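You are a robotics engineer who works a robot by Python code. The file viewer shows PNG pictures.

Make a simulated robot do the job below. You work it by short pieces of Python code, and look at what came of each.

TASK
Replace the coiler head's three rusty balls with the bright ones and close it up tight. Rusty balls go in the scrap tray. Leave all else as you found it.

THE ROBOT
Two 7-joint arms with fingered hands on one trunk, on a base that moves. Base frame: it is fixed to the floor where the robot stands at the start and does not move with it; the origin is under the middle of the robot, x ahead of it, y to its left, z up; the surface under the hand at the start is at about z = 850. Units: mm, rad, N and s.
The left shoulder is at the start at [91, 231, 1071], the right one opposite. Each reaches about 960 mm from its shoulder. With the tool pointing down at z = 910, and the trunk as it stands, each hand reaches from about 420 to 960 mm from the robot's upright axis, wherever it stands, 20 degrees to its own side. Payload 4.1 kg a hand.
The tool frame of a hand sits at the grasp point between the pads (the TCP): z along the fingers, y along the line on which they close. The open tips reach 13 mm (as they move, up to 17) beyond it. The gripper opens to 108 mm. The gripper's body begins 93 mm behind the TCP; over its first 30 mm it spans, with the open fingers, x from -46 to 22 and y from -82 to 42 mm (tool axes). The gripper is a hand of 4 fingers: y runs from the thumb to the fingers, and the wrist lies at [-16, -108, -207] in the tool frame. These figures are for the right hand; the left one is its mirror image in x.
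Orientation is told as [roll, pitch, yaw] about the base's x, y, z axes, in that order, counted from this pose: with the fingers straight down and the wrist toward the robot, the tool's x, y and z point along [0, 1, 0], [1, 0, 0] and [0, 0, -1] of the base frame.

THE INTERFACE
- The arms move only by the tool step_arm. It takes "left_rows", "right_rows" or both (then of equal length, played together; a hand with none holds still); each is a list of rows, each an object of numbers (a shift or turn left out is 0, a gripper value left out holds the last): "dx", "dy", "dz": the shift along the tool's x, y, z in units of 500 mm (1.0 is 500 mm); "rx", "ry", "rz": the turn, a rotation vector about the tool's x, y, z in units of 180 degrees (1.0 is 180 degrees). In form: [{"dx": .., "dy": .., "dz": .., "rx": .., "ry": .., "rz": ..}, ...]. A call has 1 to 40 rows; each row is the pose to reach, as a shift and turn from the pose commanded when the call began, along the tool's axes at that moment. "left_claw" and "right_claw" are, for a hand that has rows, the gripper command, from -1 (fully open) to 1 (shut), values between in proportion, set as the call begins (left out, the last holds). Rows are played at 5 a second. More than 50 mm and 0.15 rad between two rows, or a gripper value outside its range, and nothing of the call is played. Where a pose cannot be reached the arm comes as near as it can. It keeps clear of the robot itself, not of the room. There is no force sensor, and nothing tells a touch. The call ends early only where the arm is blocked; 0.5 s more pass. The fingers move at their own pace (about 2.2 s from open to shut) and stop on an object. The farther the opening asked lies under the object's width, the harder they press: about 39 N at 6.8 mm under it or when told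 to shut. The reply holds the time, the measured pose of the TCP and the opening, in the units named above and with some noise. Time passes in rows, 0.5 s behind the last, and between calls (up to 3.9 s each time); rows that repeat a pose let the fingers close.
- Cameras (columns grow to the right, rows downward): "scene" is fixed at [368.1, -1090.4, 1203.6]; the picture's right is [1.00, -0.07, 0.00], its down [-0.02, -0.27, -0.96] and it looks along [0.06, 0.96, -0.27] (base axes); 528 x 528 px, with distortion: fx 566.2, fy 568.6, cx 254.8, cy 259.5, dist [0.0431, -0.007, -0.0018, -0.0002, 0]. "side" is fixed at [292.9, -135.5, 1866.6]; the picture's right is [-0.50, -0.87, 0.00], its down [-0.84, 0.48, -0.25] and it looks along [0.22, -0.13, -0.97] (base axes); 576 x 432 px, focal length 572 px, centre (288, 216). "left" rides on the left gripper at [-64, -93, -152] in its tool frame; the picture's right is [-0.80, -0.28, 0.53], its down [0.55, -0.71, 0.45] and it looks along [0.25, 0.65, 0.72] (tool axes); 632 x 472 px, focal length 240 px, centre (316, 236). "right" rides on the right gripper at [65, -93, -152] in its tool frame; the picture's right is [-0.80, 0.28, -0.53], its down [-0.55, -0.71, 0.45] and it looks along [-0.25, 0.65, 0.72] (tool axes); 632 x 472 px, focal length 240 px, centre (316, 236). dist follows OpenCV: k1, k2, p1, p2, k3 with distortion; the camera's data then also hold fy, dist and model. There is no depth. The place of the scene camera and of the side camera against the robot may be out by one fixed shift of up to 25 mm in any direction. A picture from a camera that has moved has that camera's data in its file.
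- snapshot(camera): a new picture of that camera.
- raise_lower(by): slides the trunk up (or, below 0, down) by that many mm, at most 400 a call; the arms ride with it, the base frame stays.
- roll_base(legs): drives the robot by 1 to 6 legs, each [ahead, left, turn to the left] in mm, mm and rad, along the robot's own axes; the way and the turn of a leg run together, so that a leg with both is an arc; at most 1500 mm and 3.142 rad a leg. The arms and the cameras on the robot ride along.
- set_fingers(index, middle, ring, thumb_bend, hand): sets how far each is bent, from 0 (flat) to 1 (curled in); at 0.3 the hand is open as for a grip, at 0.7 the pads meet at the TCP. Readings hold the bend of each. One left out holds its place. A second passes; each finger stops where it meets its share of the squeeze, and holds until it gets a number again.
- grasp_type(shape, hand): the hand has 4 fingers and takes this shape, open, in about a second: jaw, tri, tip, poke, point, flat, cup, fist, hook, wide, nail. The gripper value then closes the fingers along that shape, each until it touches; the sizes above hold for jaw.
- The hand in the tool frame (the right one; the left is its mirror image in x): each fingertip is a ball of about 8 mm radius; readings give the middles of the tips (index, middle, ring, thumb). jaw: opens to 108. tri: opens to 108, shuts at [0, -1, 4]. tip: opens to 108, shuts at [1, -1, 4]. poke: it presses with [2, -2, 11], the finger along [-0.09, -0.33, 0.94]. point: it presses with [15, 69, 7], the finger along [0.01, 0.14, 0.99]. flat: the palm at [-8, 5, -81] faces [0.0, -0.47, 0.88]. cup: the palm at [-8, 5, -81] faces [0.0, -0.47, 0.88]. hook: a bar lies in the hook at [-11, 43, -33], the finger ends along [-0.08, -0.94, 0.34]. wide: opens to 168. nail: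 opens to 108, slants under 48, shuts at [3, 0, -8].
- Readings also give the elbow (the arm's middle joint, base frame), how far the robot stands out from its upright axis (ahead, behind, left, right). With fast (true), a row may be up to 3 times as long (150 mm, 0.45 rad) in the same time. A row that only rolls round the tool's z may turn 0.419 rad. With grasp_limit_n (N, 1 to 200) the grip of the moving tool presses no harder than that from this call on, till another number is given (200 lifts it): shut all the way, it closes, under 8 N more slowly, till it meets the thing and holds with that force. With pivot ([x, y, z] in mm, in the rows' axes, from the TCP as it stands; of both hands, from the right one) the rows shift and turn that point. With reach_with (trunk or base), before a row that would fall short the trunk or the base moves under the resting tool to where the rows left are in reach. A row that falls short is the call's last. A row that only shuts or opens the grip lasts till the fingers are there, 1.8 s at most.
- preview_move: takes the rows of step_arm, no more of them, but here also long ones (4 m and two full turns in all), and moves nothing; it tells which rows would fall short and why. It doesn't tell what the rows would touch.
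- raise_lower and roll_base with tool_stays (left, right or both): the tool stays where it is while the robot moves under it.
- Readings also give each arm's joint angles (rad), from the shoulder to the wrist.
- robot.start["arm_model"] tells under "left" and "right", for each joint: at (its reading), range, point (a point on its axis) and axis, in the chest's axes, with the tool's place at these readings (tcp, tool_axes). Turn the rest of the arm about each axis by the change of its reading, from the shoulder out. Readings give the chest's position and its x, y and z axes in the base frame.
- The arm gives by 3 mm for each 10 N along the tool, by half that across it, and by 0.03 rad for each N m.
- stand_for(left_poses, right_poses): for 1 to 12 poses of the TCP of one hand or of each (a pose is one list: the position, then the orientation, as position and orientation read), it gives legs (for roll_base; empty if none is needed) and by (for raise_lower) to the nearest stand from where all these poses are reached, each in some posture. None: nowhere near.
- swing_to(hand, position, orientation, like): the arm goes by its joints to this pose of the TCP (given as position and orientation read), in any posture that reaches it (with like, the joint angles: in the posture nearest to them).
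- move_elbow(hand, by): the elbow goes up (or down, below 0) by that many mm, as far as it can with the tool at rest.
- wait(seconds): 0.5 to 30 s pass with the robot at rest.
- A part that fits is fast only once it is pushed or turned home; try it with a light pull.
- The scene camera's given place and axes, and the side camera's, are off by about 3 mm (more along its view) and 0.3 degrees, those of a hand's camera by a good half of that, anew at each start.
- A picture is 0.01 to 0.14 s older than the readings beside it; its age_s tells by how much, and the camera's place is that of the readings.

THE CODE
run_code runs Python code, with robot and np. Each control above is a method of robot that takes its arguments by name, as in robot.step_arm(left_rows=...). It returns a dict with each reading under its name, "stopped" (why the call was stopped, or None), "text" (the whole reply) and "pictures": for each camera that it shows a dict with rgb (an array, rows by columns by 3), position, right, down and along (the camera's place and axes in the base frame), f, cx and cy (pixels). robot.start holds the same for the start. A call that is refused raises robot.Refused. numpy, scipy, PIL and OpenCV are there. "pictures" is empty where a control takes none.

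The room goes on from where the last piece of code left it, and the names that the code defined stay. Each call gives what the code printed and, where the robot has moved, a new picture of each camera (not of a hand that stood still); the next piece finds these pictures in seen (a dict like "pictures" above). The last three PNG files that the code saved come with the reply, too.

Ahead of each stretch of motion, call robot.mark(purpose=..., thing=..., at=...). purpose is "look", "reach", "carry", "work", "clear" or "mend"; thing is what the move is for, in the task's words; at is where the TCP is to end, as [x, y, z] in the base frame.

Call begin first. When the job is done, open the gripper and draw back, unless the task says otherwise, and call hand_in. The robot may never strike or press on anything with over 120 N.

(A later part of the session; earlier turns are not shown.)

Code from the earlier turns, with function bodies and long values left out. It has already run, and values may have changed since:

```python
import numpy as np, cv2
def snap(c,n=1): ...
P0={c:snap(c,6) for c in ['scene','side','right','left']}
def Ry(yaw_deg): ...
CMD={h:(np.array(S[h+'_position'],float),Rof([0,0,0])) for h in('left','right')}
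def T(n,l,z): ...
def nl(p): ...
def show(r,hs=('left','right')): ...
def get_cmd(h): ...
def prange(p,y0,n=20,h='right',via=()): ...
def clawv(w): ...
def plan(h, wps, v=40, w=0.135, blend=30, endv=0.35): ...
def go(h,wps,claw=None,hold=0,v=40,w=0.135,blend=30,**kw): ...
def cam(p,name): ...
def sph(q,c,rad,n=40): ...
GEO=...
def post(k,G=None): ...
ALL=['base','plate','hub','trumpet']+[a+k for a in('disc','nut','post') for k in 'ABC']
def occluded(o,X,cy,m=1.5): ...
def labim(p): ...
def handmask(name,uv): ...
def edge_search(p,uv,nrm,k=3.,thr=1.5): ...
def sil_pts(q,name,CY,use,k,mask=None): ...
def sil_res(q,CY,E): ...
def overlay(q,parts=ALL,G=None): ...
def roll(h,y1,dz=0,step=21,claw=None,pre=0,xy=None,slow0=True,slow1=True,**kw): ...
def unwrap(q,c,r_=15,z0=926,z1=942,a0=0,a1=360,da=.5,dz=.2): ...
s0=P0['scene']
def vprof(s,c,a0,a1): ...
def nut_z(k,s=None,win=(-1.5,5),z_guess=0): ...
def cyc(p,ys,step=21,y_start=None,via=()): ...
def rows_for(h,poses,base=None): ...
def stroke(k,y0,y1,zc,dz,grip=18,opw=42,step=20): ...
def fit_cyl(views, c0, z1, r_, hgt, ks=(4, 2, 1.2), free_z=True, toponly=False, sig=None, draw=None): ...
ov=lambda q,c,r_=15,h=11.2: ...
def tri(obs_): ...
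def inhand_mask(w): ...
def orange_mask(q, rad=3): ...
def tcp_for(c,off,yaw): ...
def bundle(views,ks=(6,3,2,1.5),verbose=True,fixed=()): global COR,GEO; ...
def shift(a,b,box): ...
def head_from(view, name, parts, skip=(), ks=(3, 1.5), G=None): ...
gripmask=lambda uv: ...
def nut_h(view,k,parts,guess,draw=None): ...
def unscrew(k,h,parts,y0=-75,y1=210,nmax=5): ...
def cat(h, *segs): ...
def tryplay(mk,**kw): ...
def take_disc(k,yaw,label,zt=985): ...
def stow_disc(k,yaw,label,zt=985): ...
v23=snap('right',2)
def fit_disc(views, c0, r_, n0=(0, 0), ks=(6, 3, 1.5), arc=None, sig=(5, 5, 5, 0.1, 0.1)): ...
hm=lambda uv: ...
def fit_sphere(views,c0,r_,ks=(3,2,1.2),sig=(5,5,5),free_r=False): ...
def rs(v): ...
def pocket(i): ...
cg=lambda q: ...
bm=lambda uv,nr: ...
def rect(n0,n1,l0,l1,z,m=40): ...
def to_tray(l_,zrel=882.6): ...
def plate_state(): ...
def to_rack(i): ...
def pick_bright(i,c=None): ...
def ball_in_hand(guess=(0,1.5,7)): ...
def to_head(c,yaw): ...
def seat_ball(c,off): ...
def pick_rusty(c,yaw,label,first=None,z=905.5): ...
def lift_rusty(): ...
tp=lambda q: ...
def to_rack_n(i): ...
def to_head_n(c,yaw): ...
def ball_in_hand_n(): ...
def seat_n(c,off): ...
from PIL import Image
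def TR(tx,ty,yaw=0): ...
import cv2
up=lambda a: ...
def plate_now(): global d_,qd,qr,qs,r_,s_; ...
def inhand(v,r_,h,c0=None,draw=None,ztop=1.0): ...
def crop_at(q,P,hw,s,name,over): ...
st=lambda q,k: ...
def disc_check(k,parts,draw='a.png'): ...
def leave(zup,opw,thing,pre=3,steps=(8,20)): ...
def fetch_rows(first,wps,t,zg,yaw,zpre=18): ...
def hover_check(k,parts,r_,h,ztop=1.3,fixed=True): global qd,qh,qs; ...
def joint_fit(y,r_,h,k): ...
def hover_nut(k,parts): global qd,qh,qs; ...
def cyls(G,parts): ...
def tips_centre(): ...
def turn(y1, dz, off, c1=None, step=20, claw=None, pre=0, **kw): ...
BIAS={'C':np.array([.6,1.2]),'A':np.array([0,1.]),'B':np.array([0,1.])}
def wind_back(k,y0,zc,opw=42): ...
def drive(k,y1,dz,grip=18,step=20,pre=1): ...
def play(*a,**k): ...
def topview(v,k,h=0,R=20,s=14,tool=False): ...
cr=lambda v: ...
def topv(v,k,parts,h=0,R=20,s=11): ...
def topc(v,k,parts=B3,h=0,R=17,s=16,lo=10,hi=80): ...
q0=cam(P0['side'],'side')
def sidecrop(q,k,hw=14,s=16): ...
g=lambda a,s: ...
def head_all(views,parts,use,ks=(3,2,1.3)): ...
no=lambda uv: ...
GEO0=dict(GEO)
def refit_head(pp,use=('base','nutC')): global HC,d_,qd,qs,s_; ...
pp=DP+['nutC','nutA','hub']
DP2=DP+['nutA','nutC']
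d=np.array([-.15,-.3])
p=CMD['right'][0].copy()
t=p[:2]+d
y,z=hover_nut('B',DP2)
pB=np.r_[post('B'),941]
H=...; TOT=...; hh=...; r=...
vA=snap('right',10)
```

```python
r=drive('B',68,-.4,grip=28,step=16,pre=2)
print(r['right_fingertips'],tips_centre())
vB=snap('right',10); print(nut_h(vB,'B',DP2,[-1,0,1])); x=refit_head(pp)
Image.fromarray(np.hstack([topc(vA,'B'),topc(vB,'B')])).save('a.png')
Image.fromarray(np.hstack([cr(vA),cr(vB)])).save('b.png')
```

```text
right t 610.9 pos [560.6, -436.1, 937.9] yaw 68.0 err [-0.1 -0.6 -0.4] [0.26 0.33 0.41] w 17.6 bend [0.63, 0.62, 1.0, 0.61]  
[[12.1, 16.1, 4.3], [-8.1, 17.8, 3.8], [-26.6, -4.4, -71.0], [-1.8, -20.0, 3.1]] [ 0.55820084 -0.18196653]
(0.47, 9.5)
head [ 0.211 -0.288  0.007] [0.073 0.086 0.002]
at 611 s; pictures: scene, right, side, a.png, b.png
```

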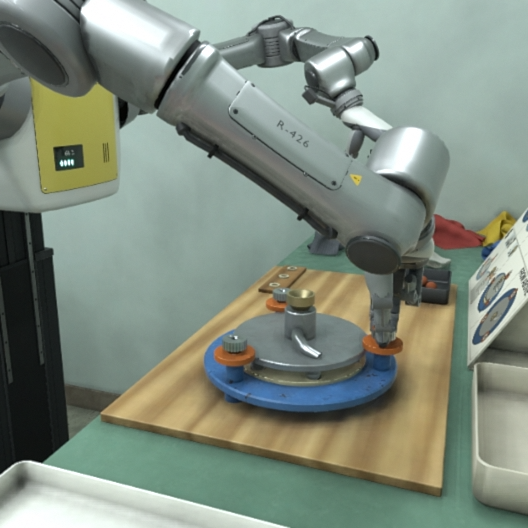

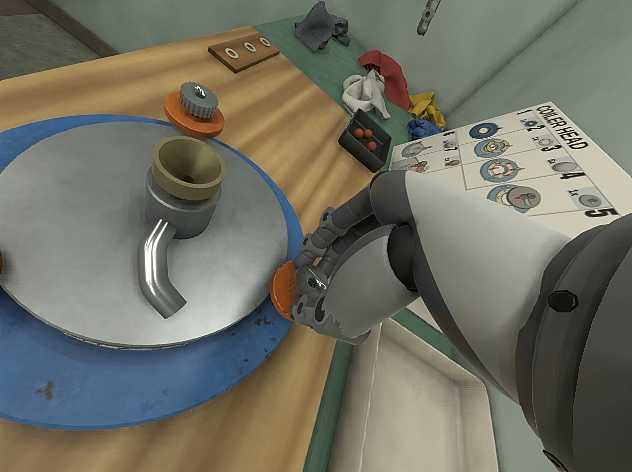

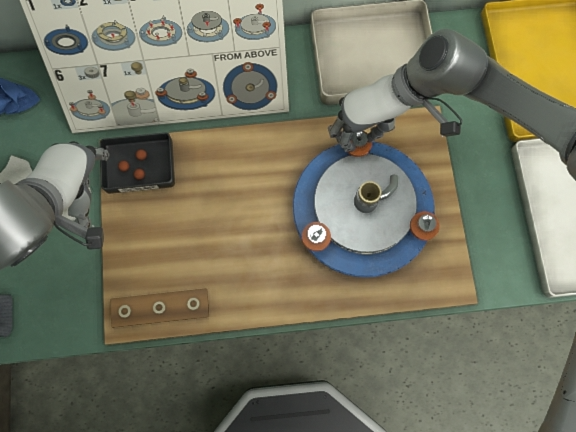

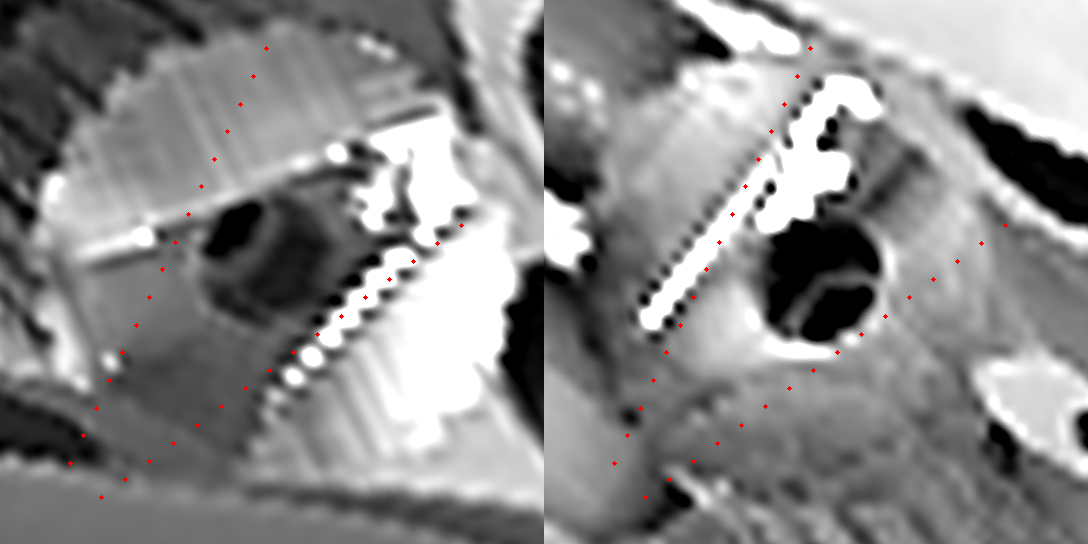

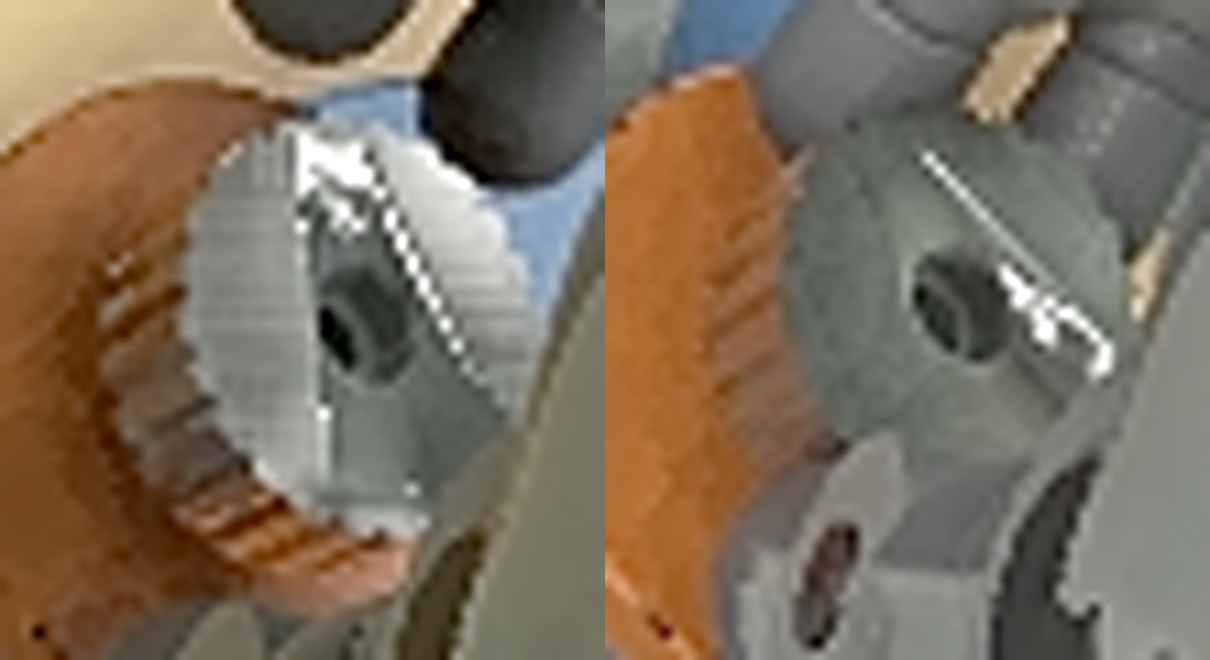

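```python
r=roll('right',52,dz=0,step=7,claw=1.0,pre=1,grasp_limit_n=37)
print(r['right_fingertips'],tips_centre())
vC=snap('right',10); print(nut_h(vC,'B',DP2,[-1,0,1])); x=refit_head(pp)
Image.fromarray(np.hstack([topc(vB,'B'),topc(vC,'B')])).save('a.png')
Image.fromarray(np.hstack([cr(vB),cr(vC)])).save('b.png')
```

```text
right t 612.4 pos [557.7, -434.4, 937.3] yaw 52.0 err [-3.   1.1 -1. ] [0.71 0.54 0.83] w 17.0 bend [0.64, 0.65, 1.0, 0.61]  
[[8.1, 16.1, 3.7], [-17.6, 14.9, 3.4], [-26.6, -4.4, -71.0], [-0.7, -18.7, 1.6]] [-4.05715547  0.66157954]
(0.88, 6.6)
head [ 0.391 -0.406  0.004] [0.073 0.087 0.002]
at 612 s; pictures: scene, right, side, a.png, b.png
```

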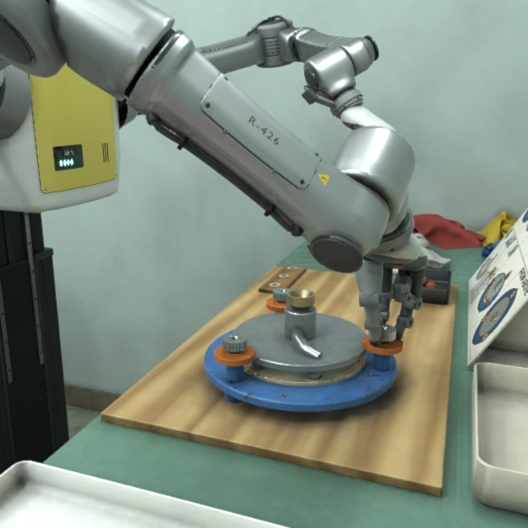

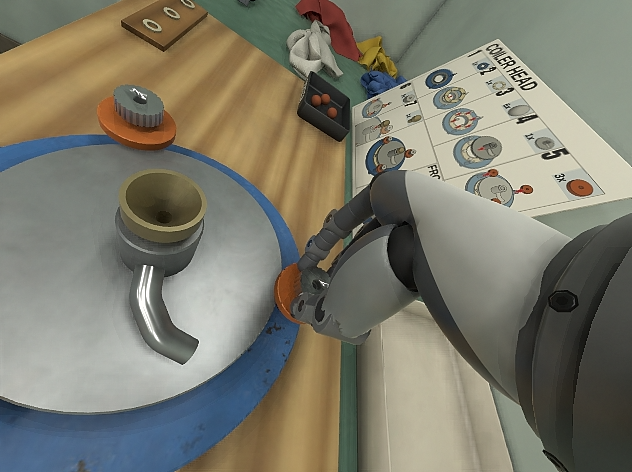

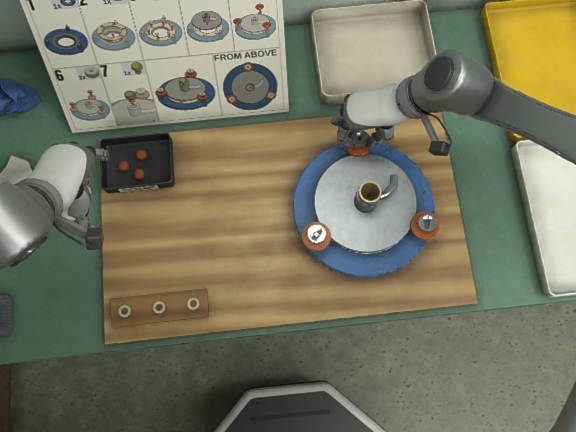

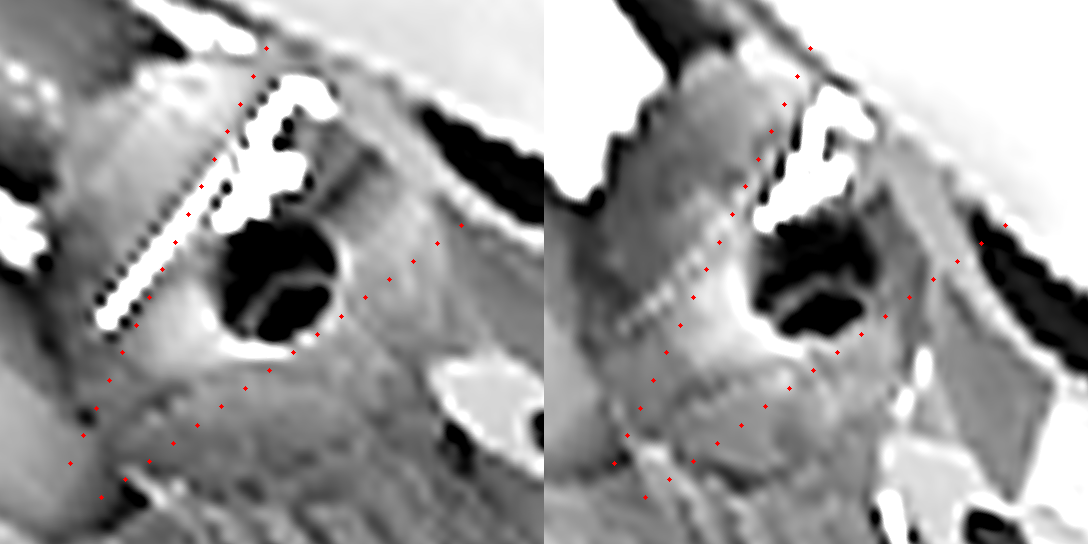

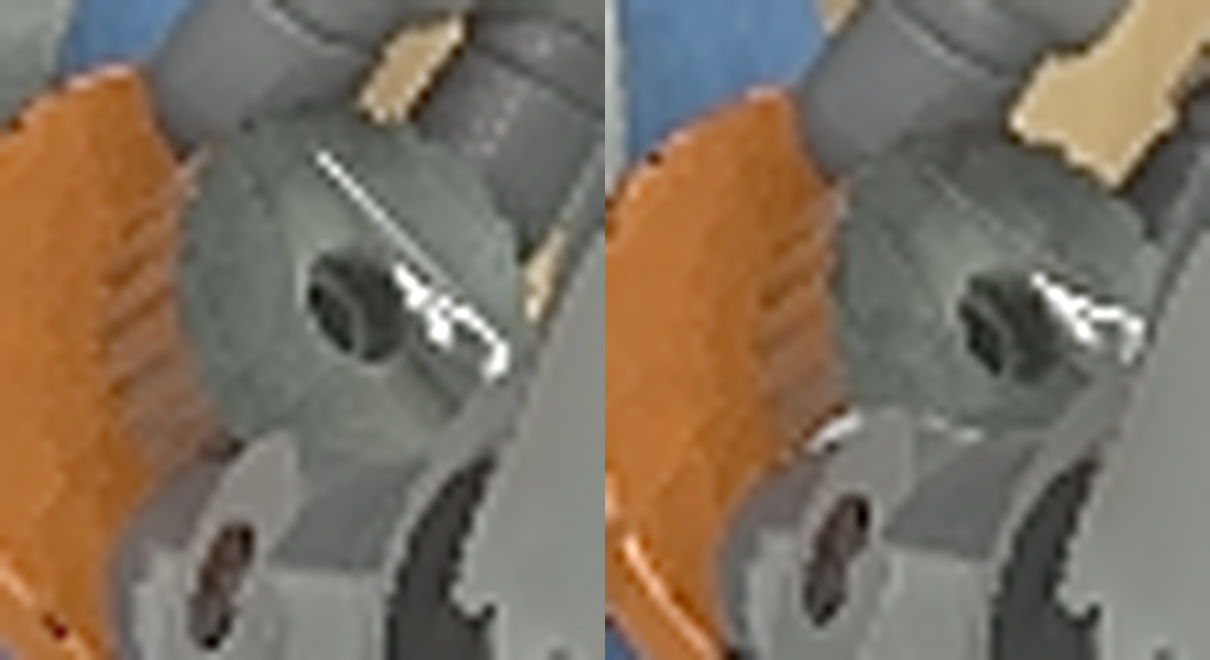

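```python
p=CMD['right'][0].copy()
robot.mark(purpose='clear',thing='coiler head',at=[520,-560,1060])
rows=[(p+[-1.5,.6,0],Ry(52),52),(p+[-1.5,.6,.3],Ry(52),52),(p+[-1,.3,1],Ry(52),52),(p+[0,0,6],Ry(52),52),(p+[0,0,18],Ry(52),52),(p+[0,0,36],Ry(52),52)]
r=play(R=rows,rc=clawv(52))
vE=snap('right',8)
r=go('right',[(np.r_[558,-445,1010],52),(np.r_[520,-560,1060],52)],claw=-1.0,v=36,blend=25)
s_=snap('scene',24); d_=snap('side',12); qs=cam(s_,'scene'); qd=cam(d_,'side')
pp=ALL
x1,sd,G_=head_all([(qs,'scene',no),(qd,'side',no)],pp,['base','nutC','nutA','nutB']); print(x1.round(3))
x0,sd,G0_=(lambda keep:(GEO.update(GEO0),head_all([(cam(s0,'scene'),'scene',no),(q0,'side',no)],pp,['base','nutC','nutA','nutB']),GEO.update(keep))[1])(dict(GEO))
dG=np.array([G_[k]-G0_[k] for k in('cx','cy','phi')]); print('head moved',dG[:2].round(2),np.degrees(dG[2]).round(2))
GEO.update(cx=GEO0['cx']+dG[0],cy=GEO0['cy']+dG[1],phi=GEO0['phi']+dG[2])
for k,ref in(('A',[.18,.15]),('B',[.18,.45]),('C',[.33,.4])): print(k,np.round(np.array(nut_z(k,s_,win=(-1.5,2)))-ref,2))
up=lambda a,s:cv2.resize(a,None,fx=s,fy=s,interpolation=cv2.INTER_CUBIC)
Image.fromarray(np.vstack([up(s0['rgb'][280:415,195:415],5),up(s_['rgb'][280:415,195:415],5)])).save('a.png')
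Image.fromarray(np.hstack([up(P0['side']['rgb'][120:290,280:450],4),up(d_['rgb'][120:290,280:450],4)])).save('b.png')
Image.fromarray(up(snap('right',6)['rgb'],2)).save('c.png')
```

```text
right t 614.8 pos [560.5, -436.6, 974.8] yaw 52 err [-0.2 -1.1  0.5] [ 0.06 -0.12  0.08] w 51.8 bend [0.51, 0.51, 0.95, 0.51]  
right t 616.4 pos [519.5, -561.6, 1060.2] yaw 52.0 err [-0.5 -1.6  0.2] [ 0.1  -0.15  0.08] w 104.4 bend [0.31, 0.3, 0.95, 0.31]  
[ 0.532 -0.495 -0.001]
head moved [ 0.52 -0.01] -0.36
A [-0.04 -0.08]
B [ 0.01 -0.18]
C [-0.14  0.07]
at 616 s; pictures: scene, right, side, a.png, b.png, c.png
```

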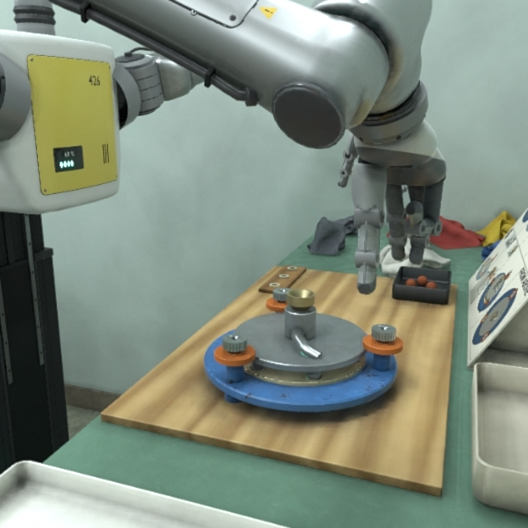

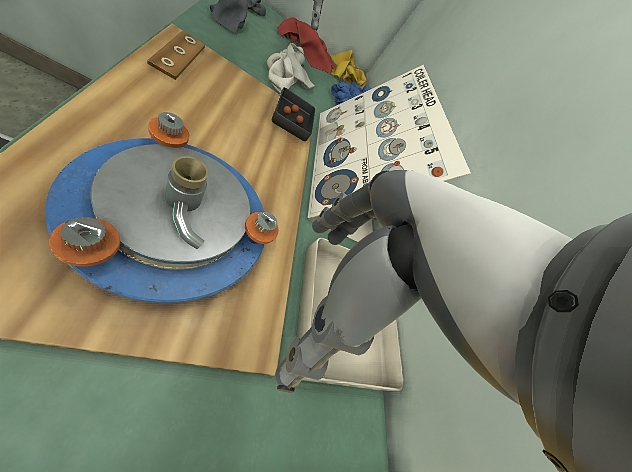

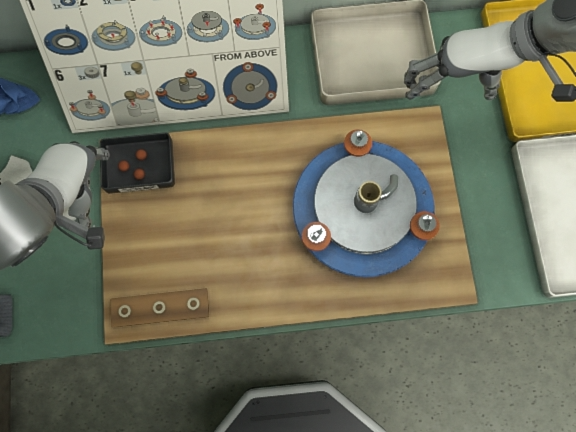

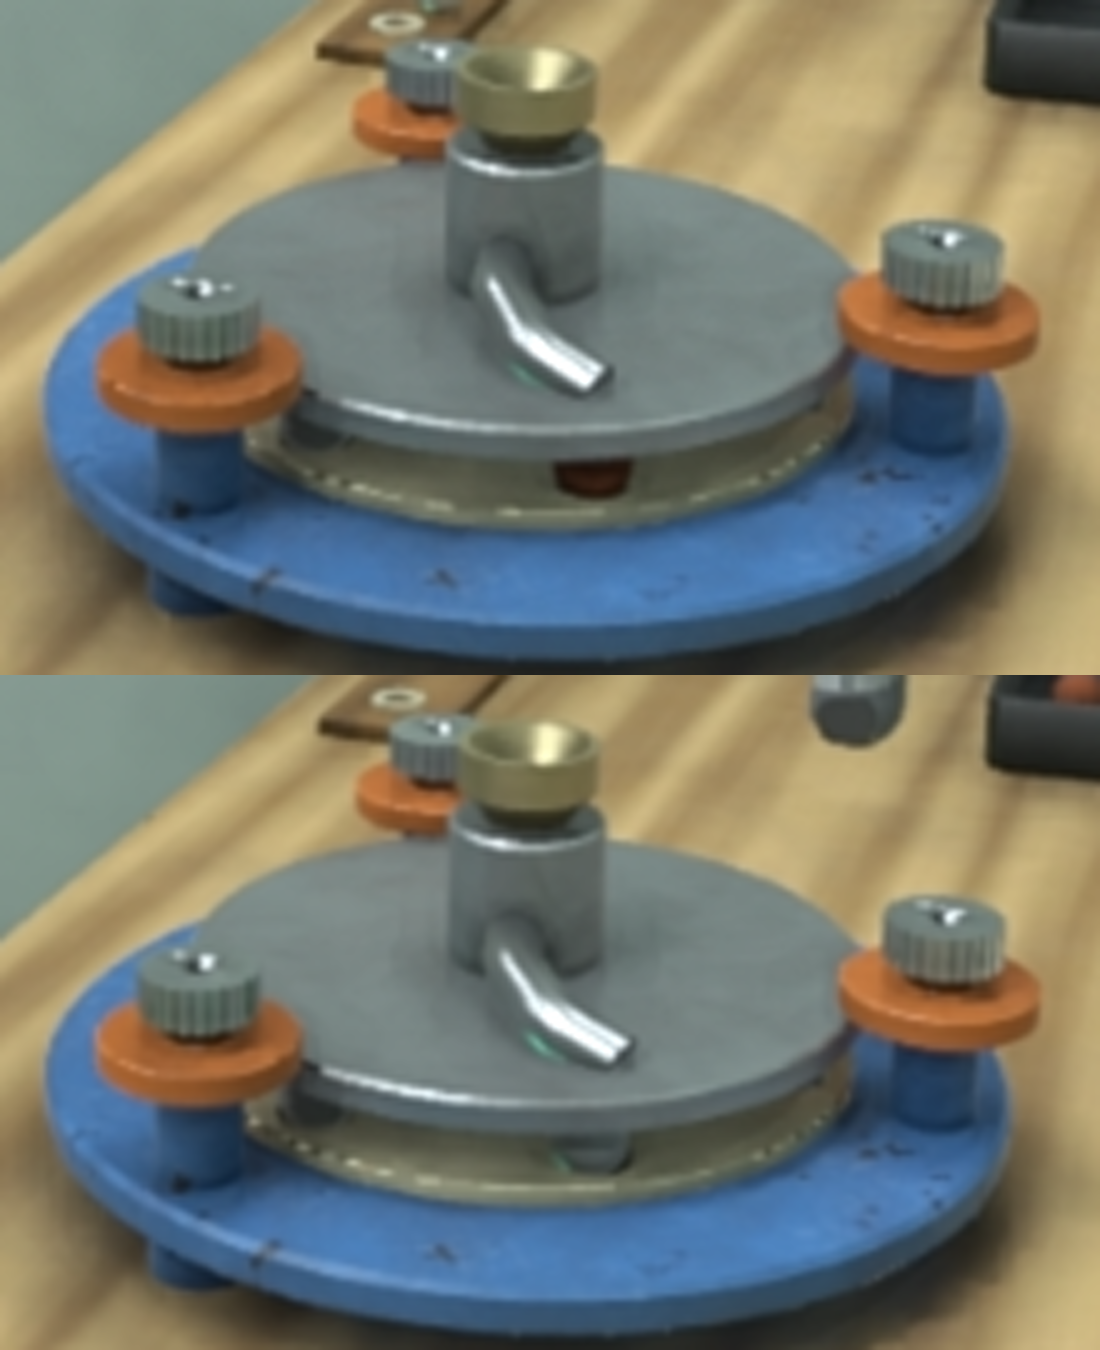

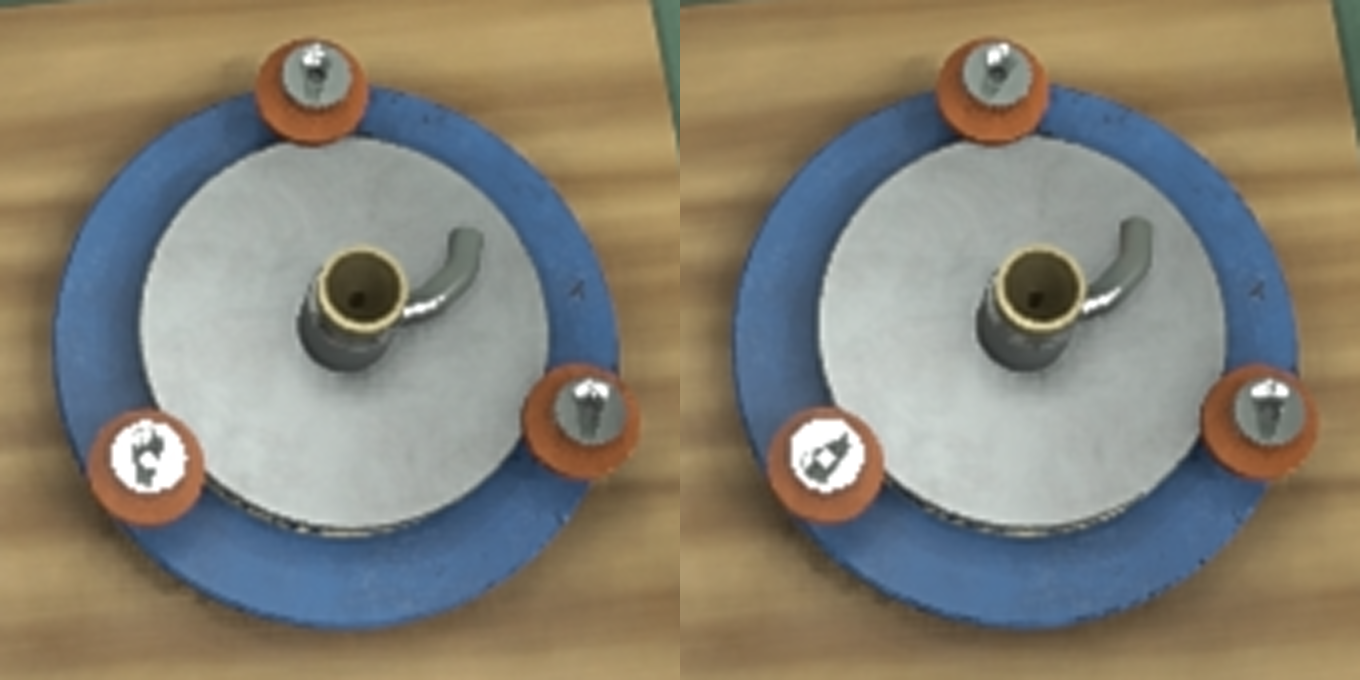

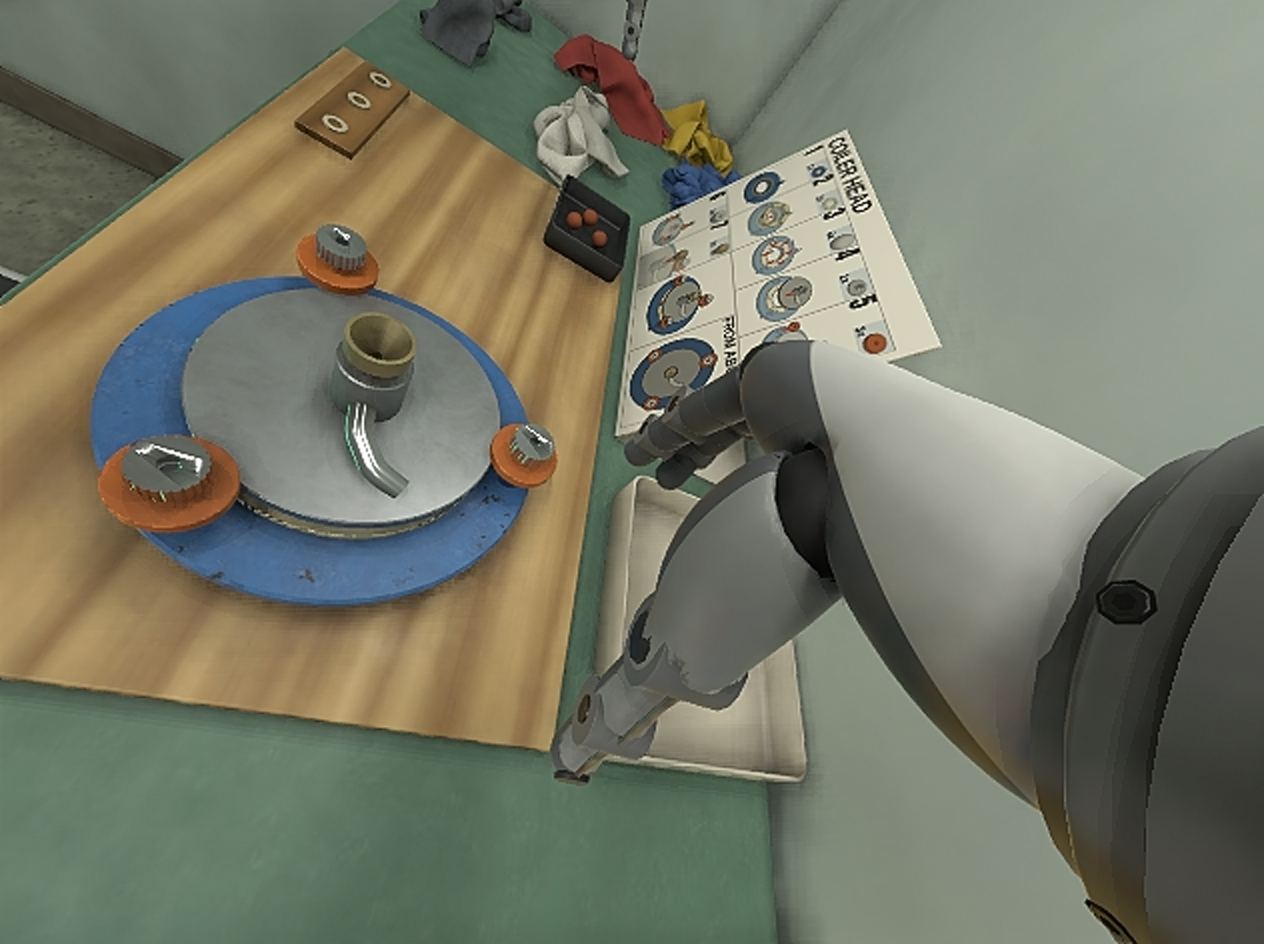

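```python
Image.fromarray(np.vstack([up(P0['side']['rgb'],1.6),up(d_['rgb'],1.6)])).save('a.png')
Image.fromarray(np.hstack([up(P0['scene']['rgb'],1.3),up(s_['rgb'],1.3)])).save('b.png')
vs=[(qs,lambda uv:(uv[:,0]>280)&(uv[:,0]<322)),(qd,no),(head_from(snap('right',4),'right',['base','nutA','nutB','nutC'])[1],lambda uv:uv[:,0]>300)]
x,E_,sd_,X=fit_disc(vs,np.r_[GEO['cx'],GEO['cy'],914.5],GEO['rp'],(0,0),ks=(3,2,1.5))
print('plate',(x[:2]-[GEO['cx'],GEO['cy']]).round(2),round(x[2]-914.45,2),np.degrees(x[3:]).round(2))
```

```text
plate [0.14 0.86] 0.25 [-0.44 -0.01]
at 616 s; pictures: a.png, b.png
```

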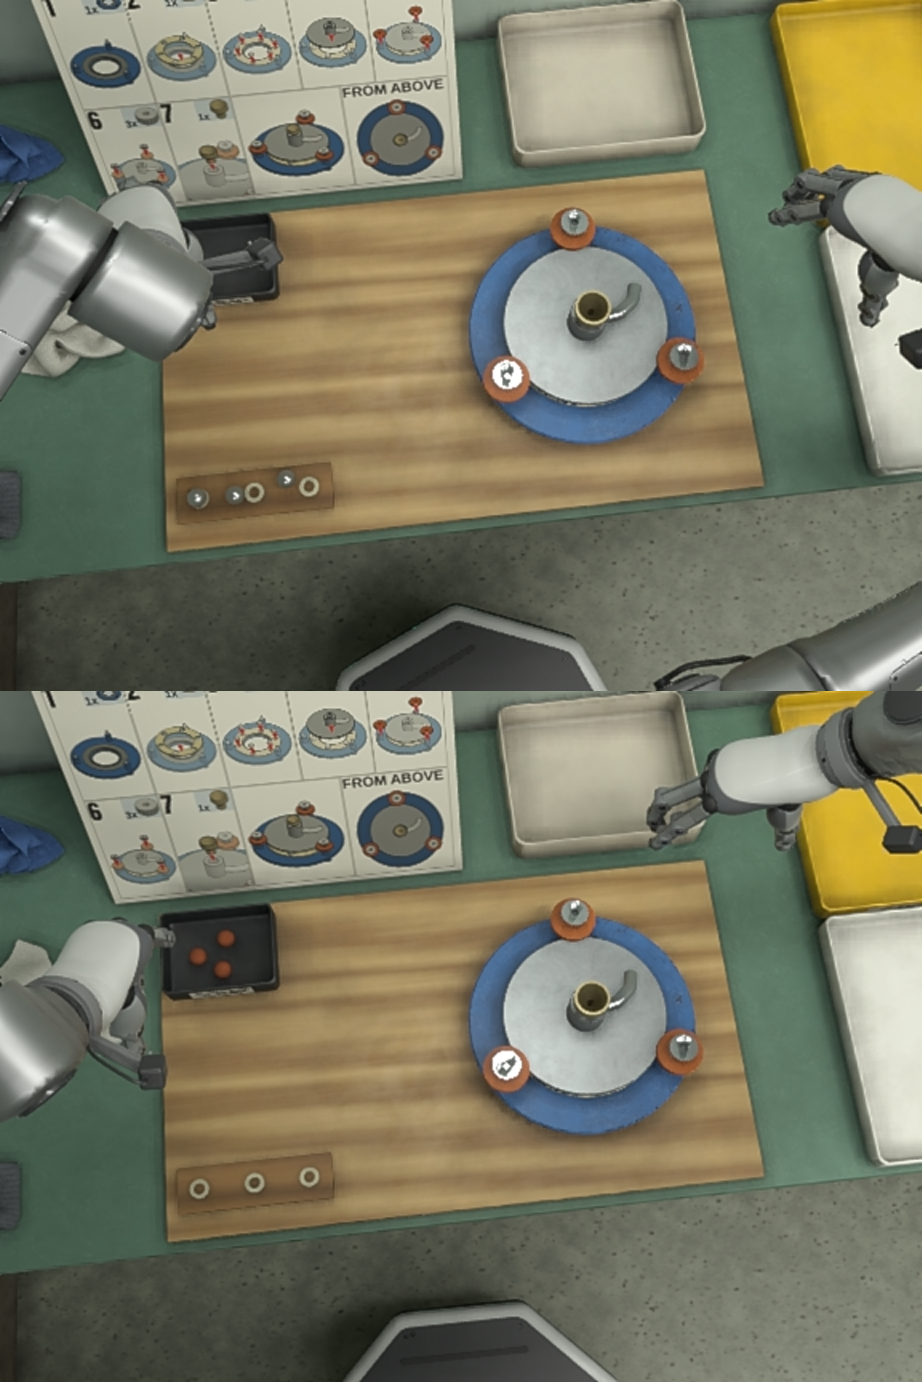

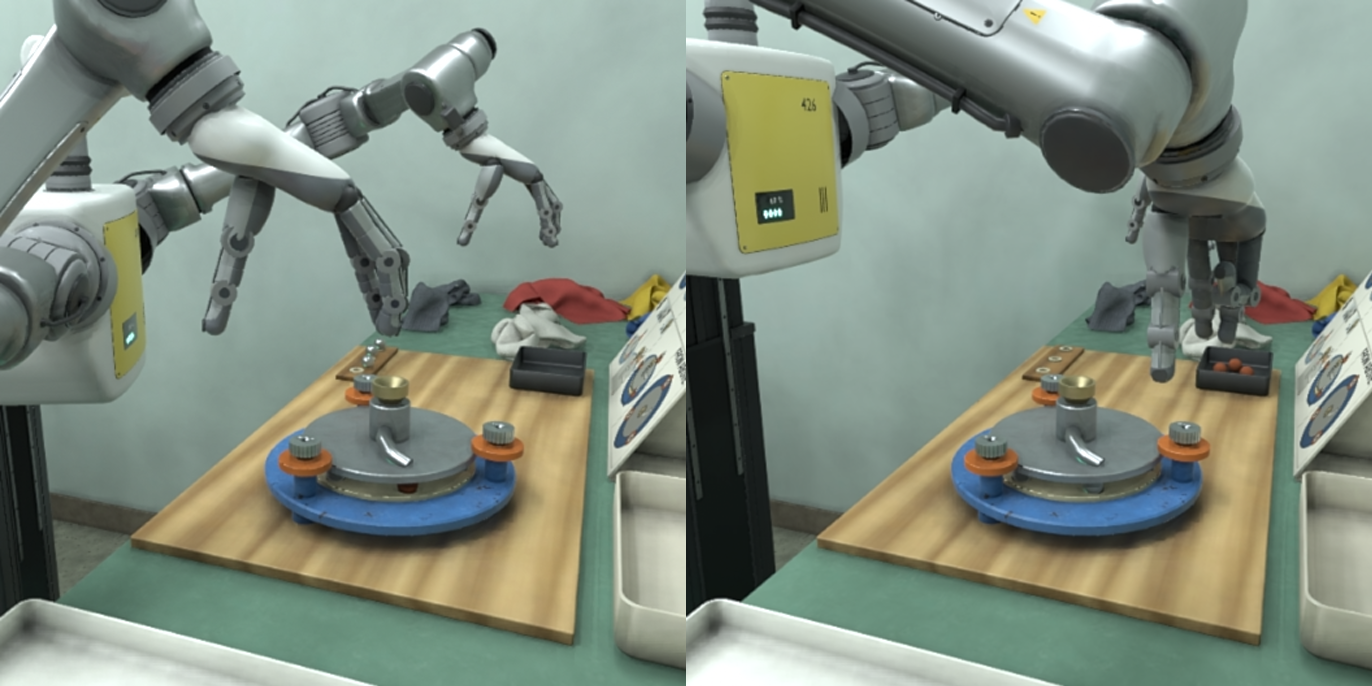

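Request:
hand_in()

```text
Handed in.
```

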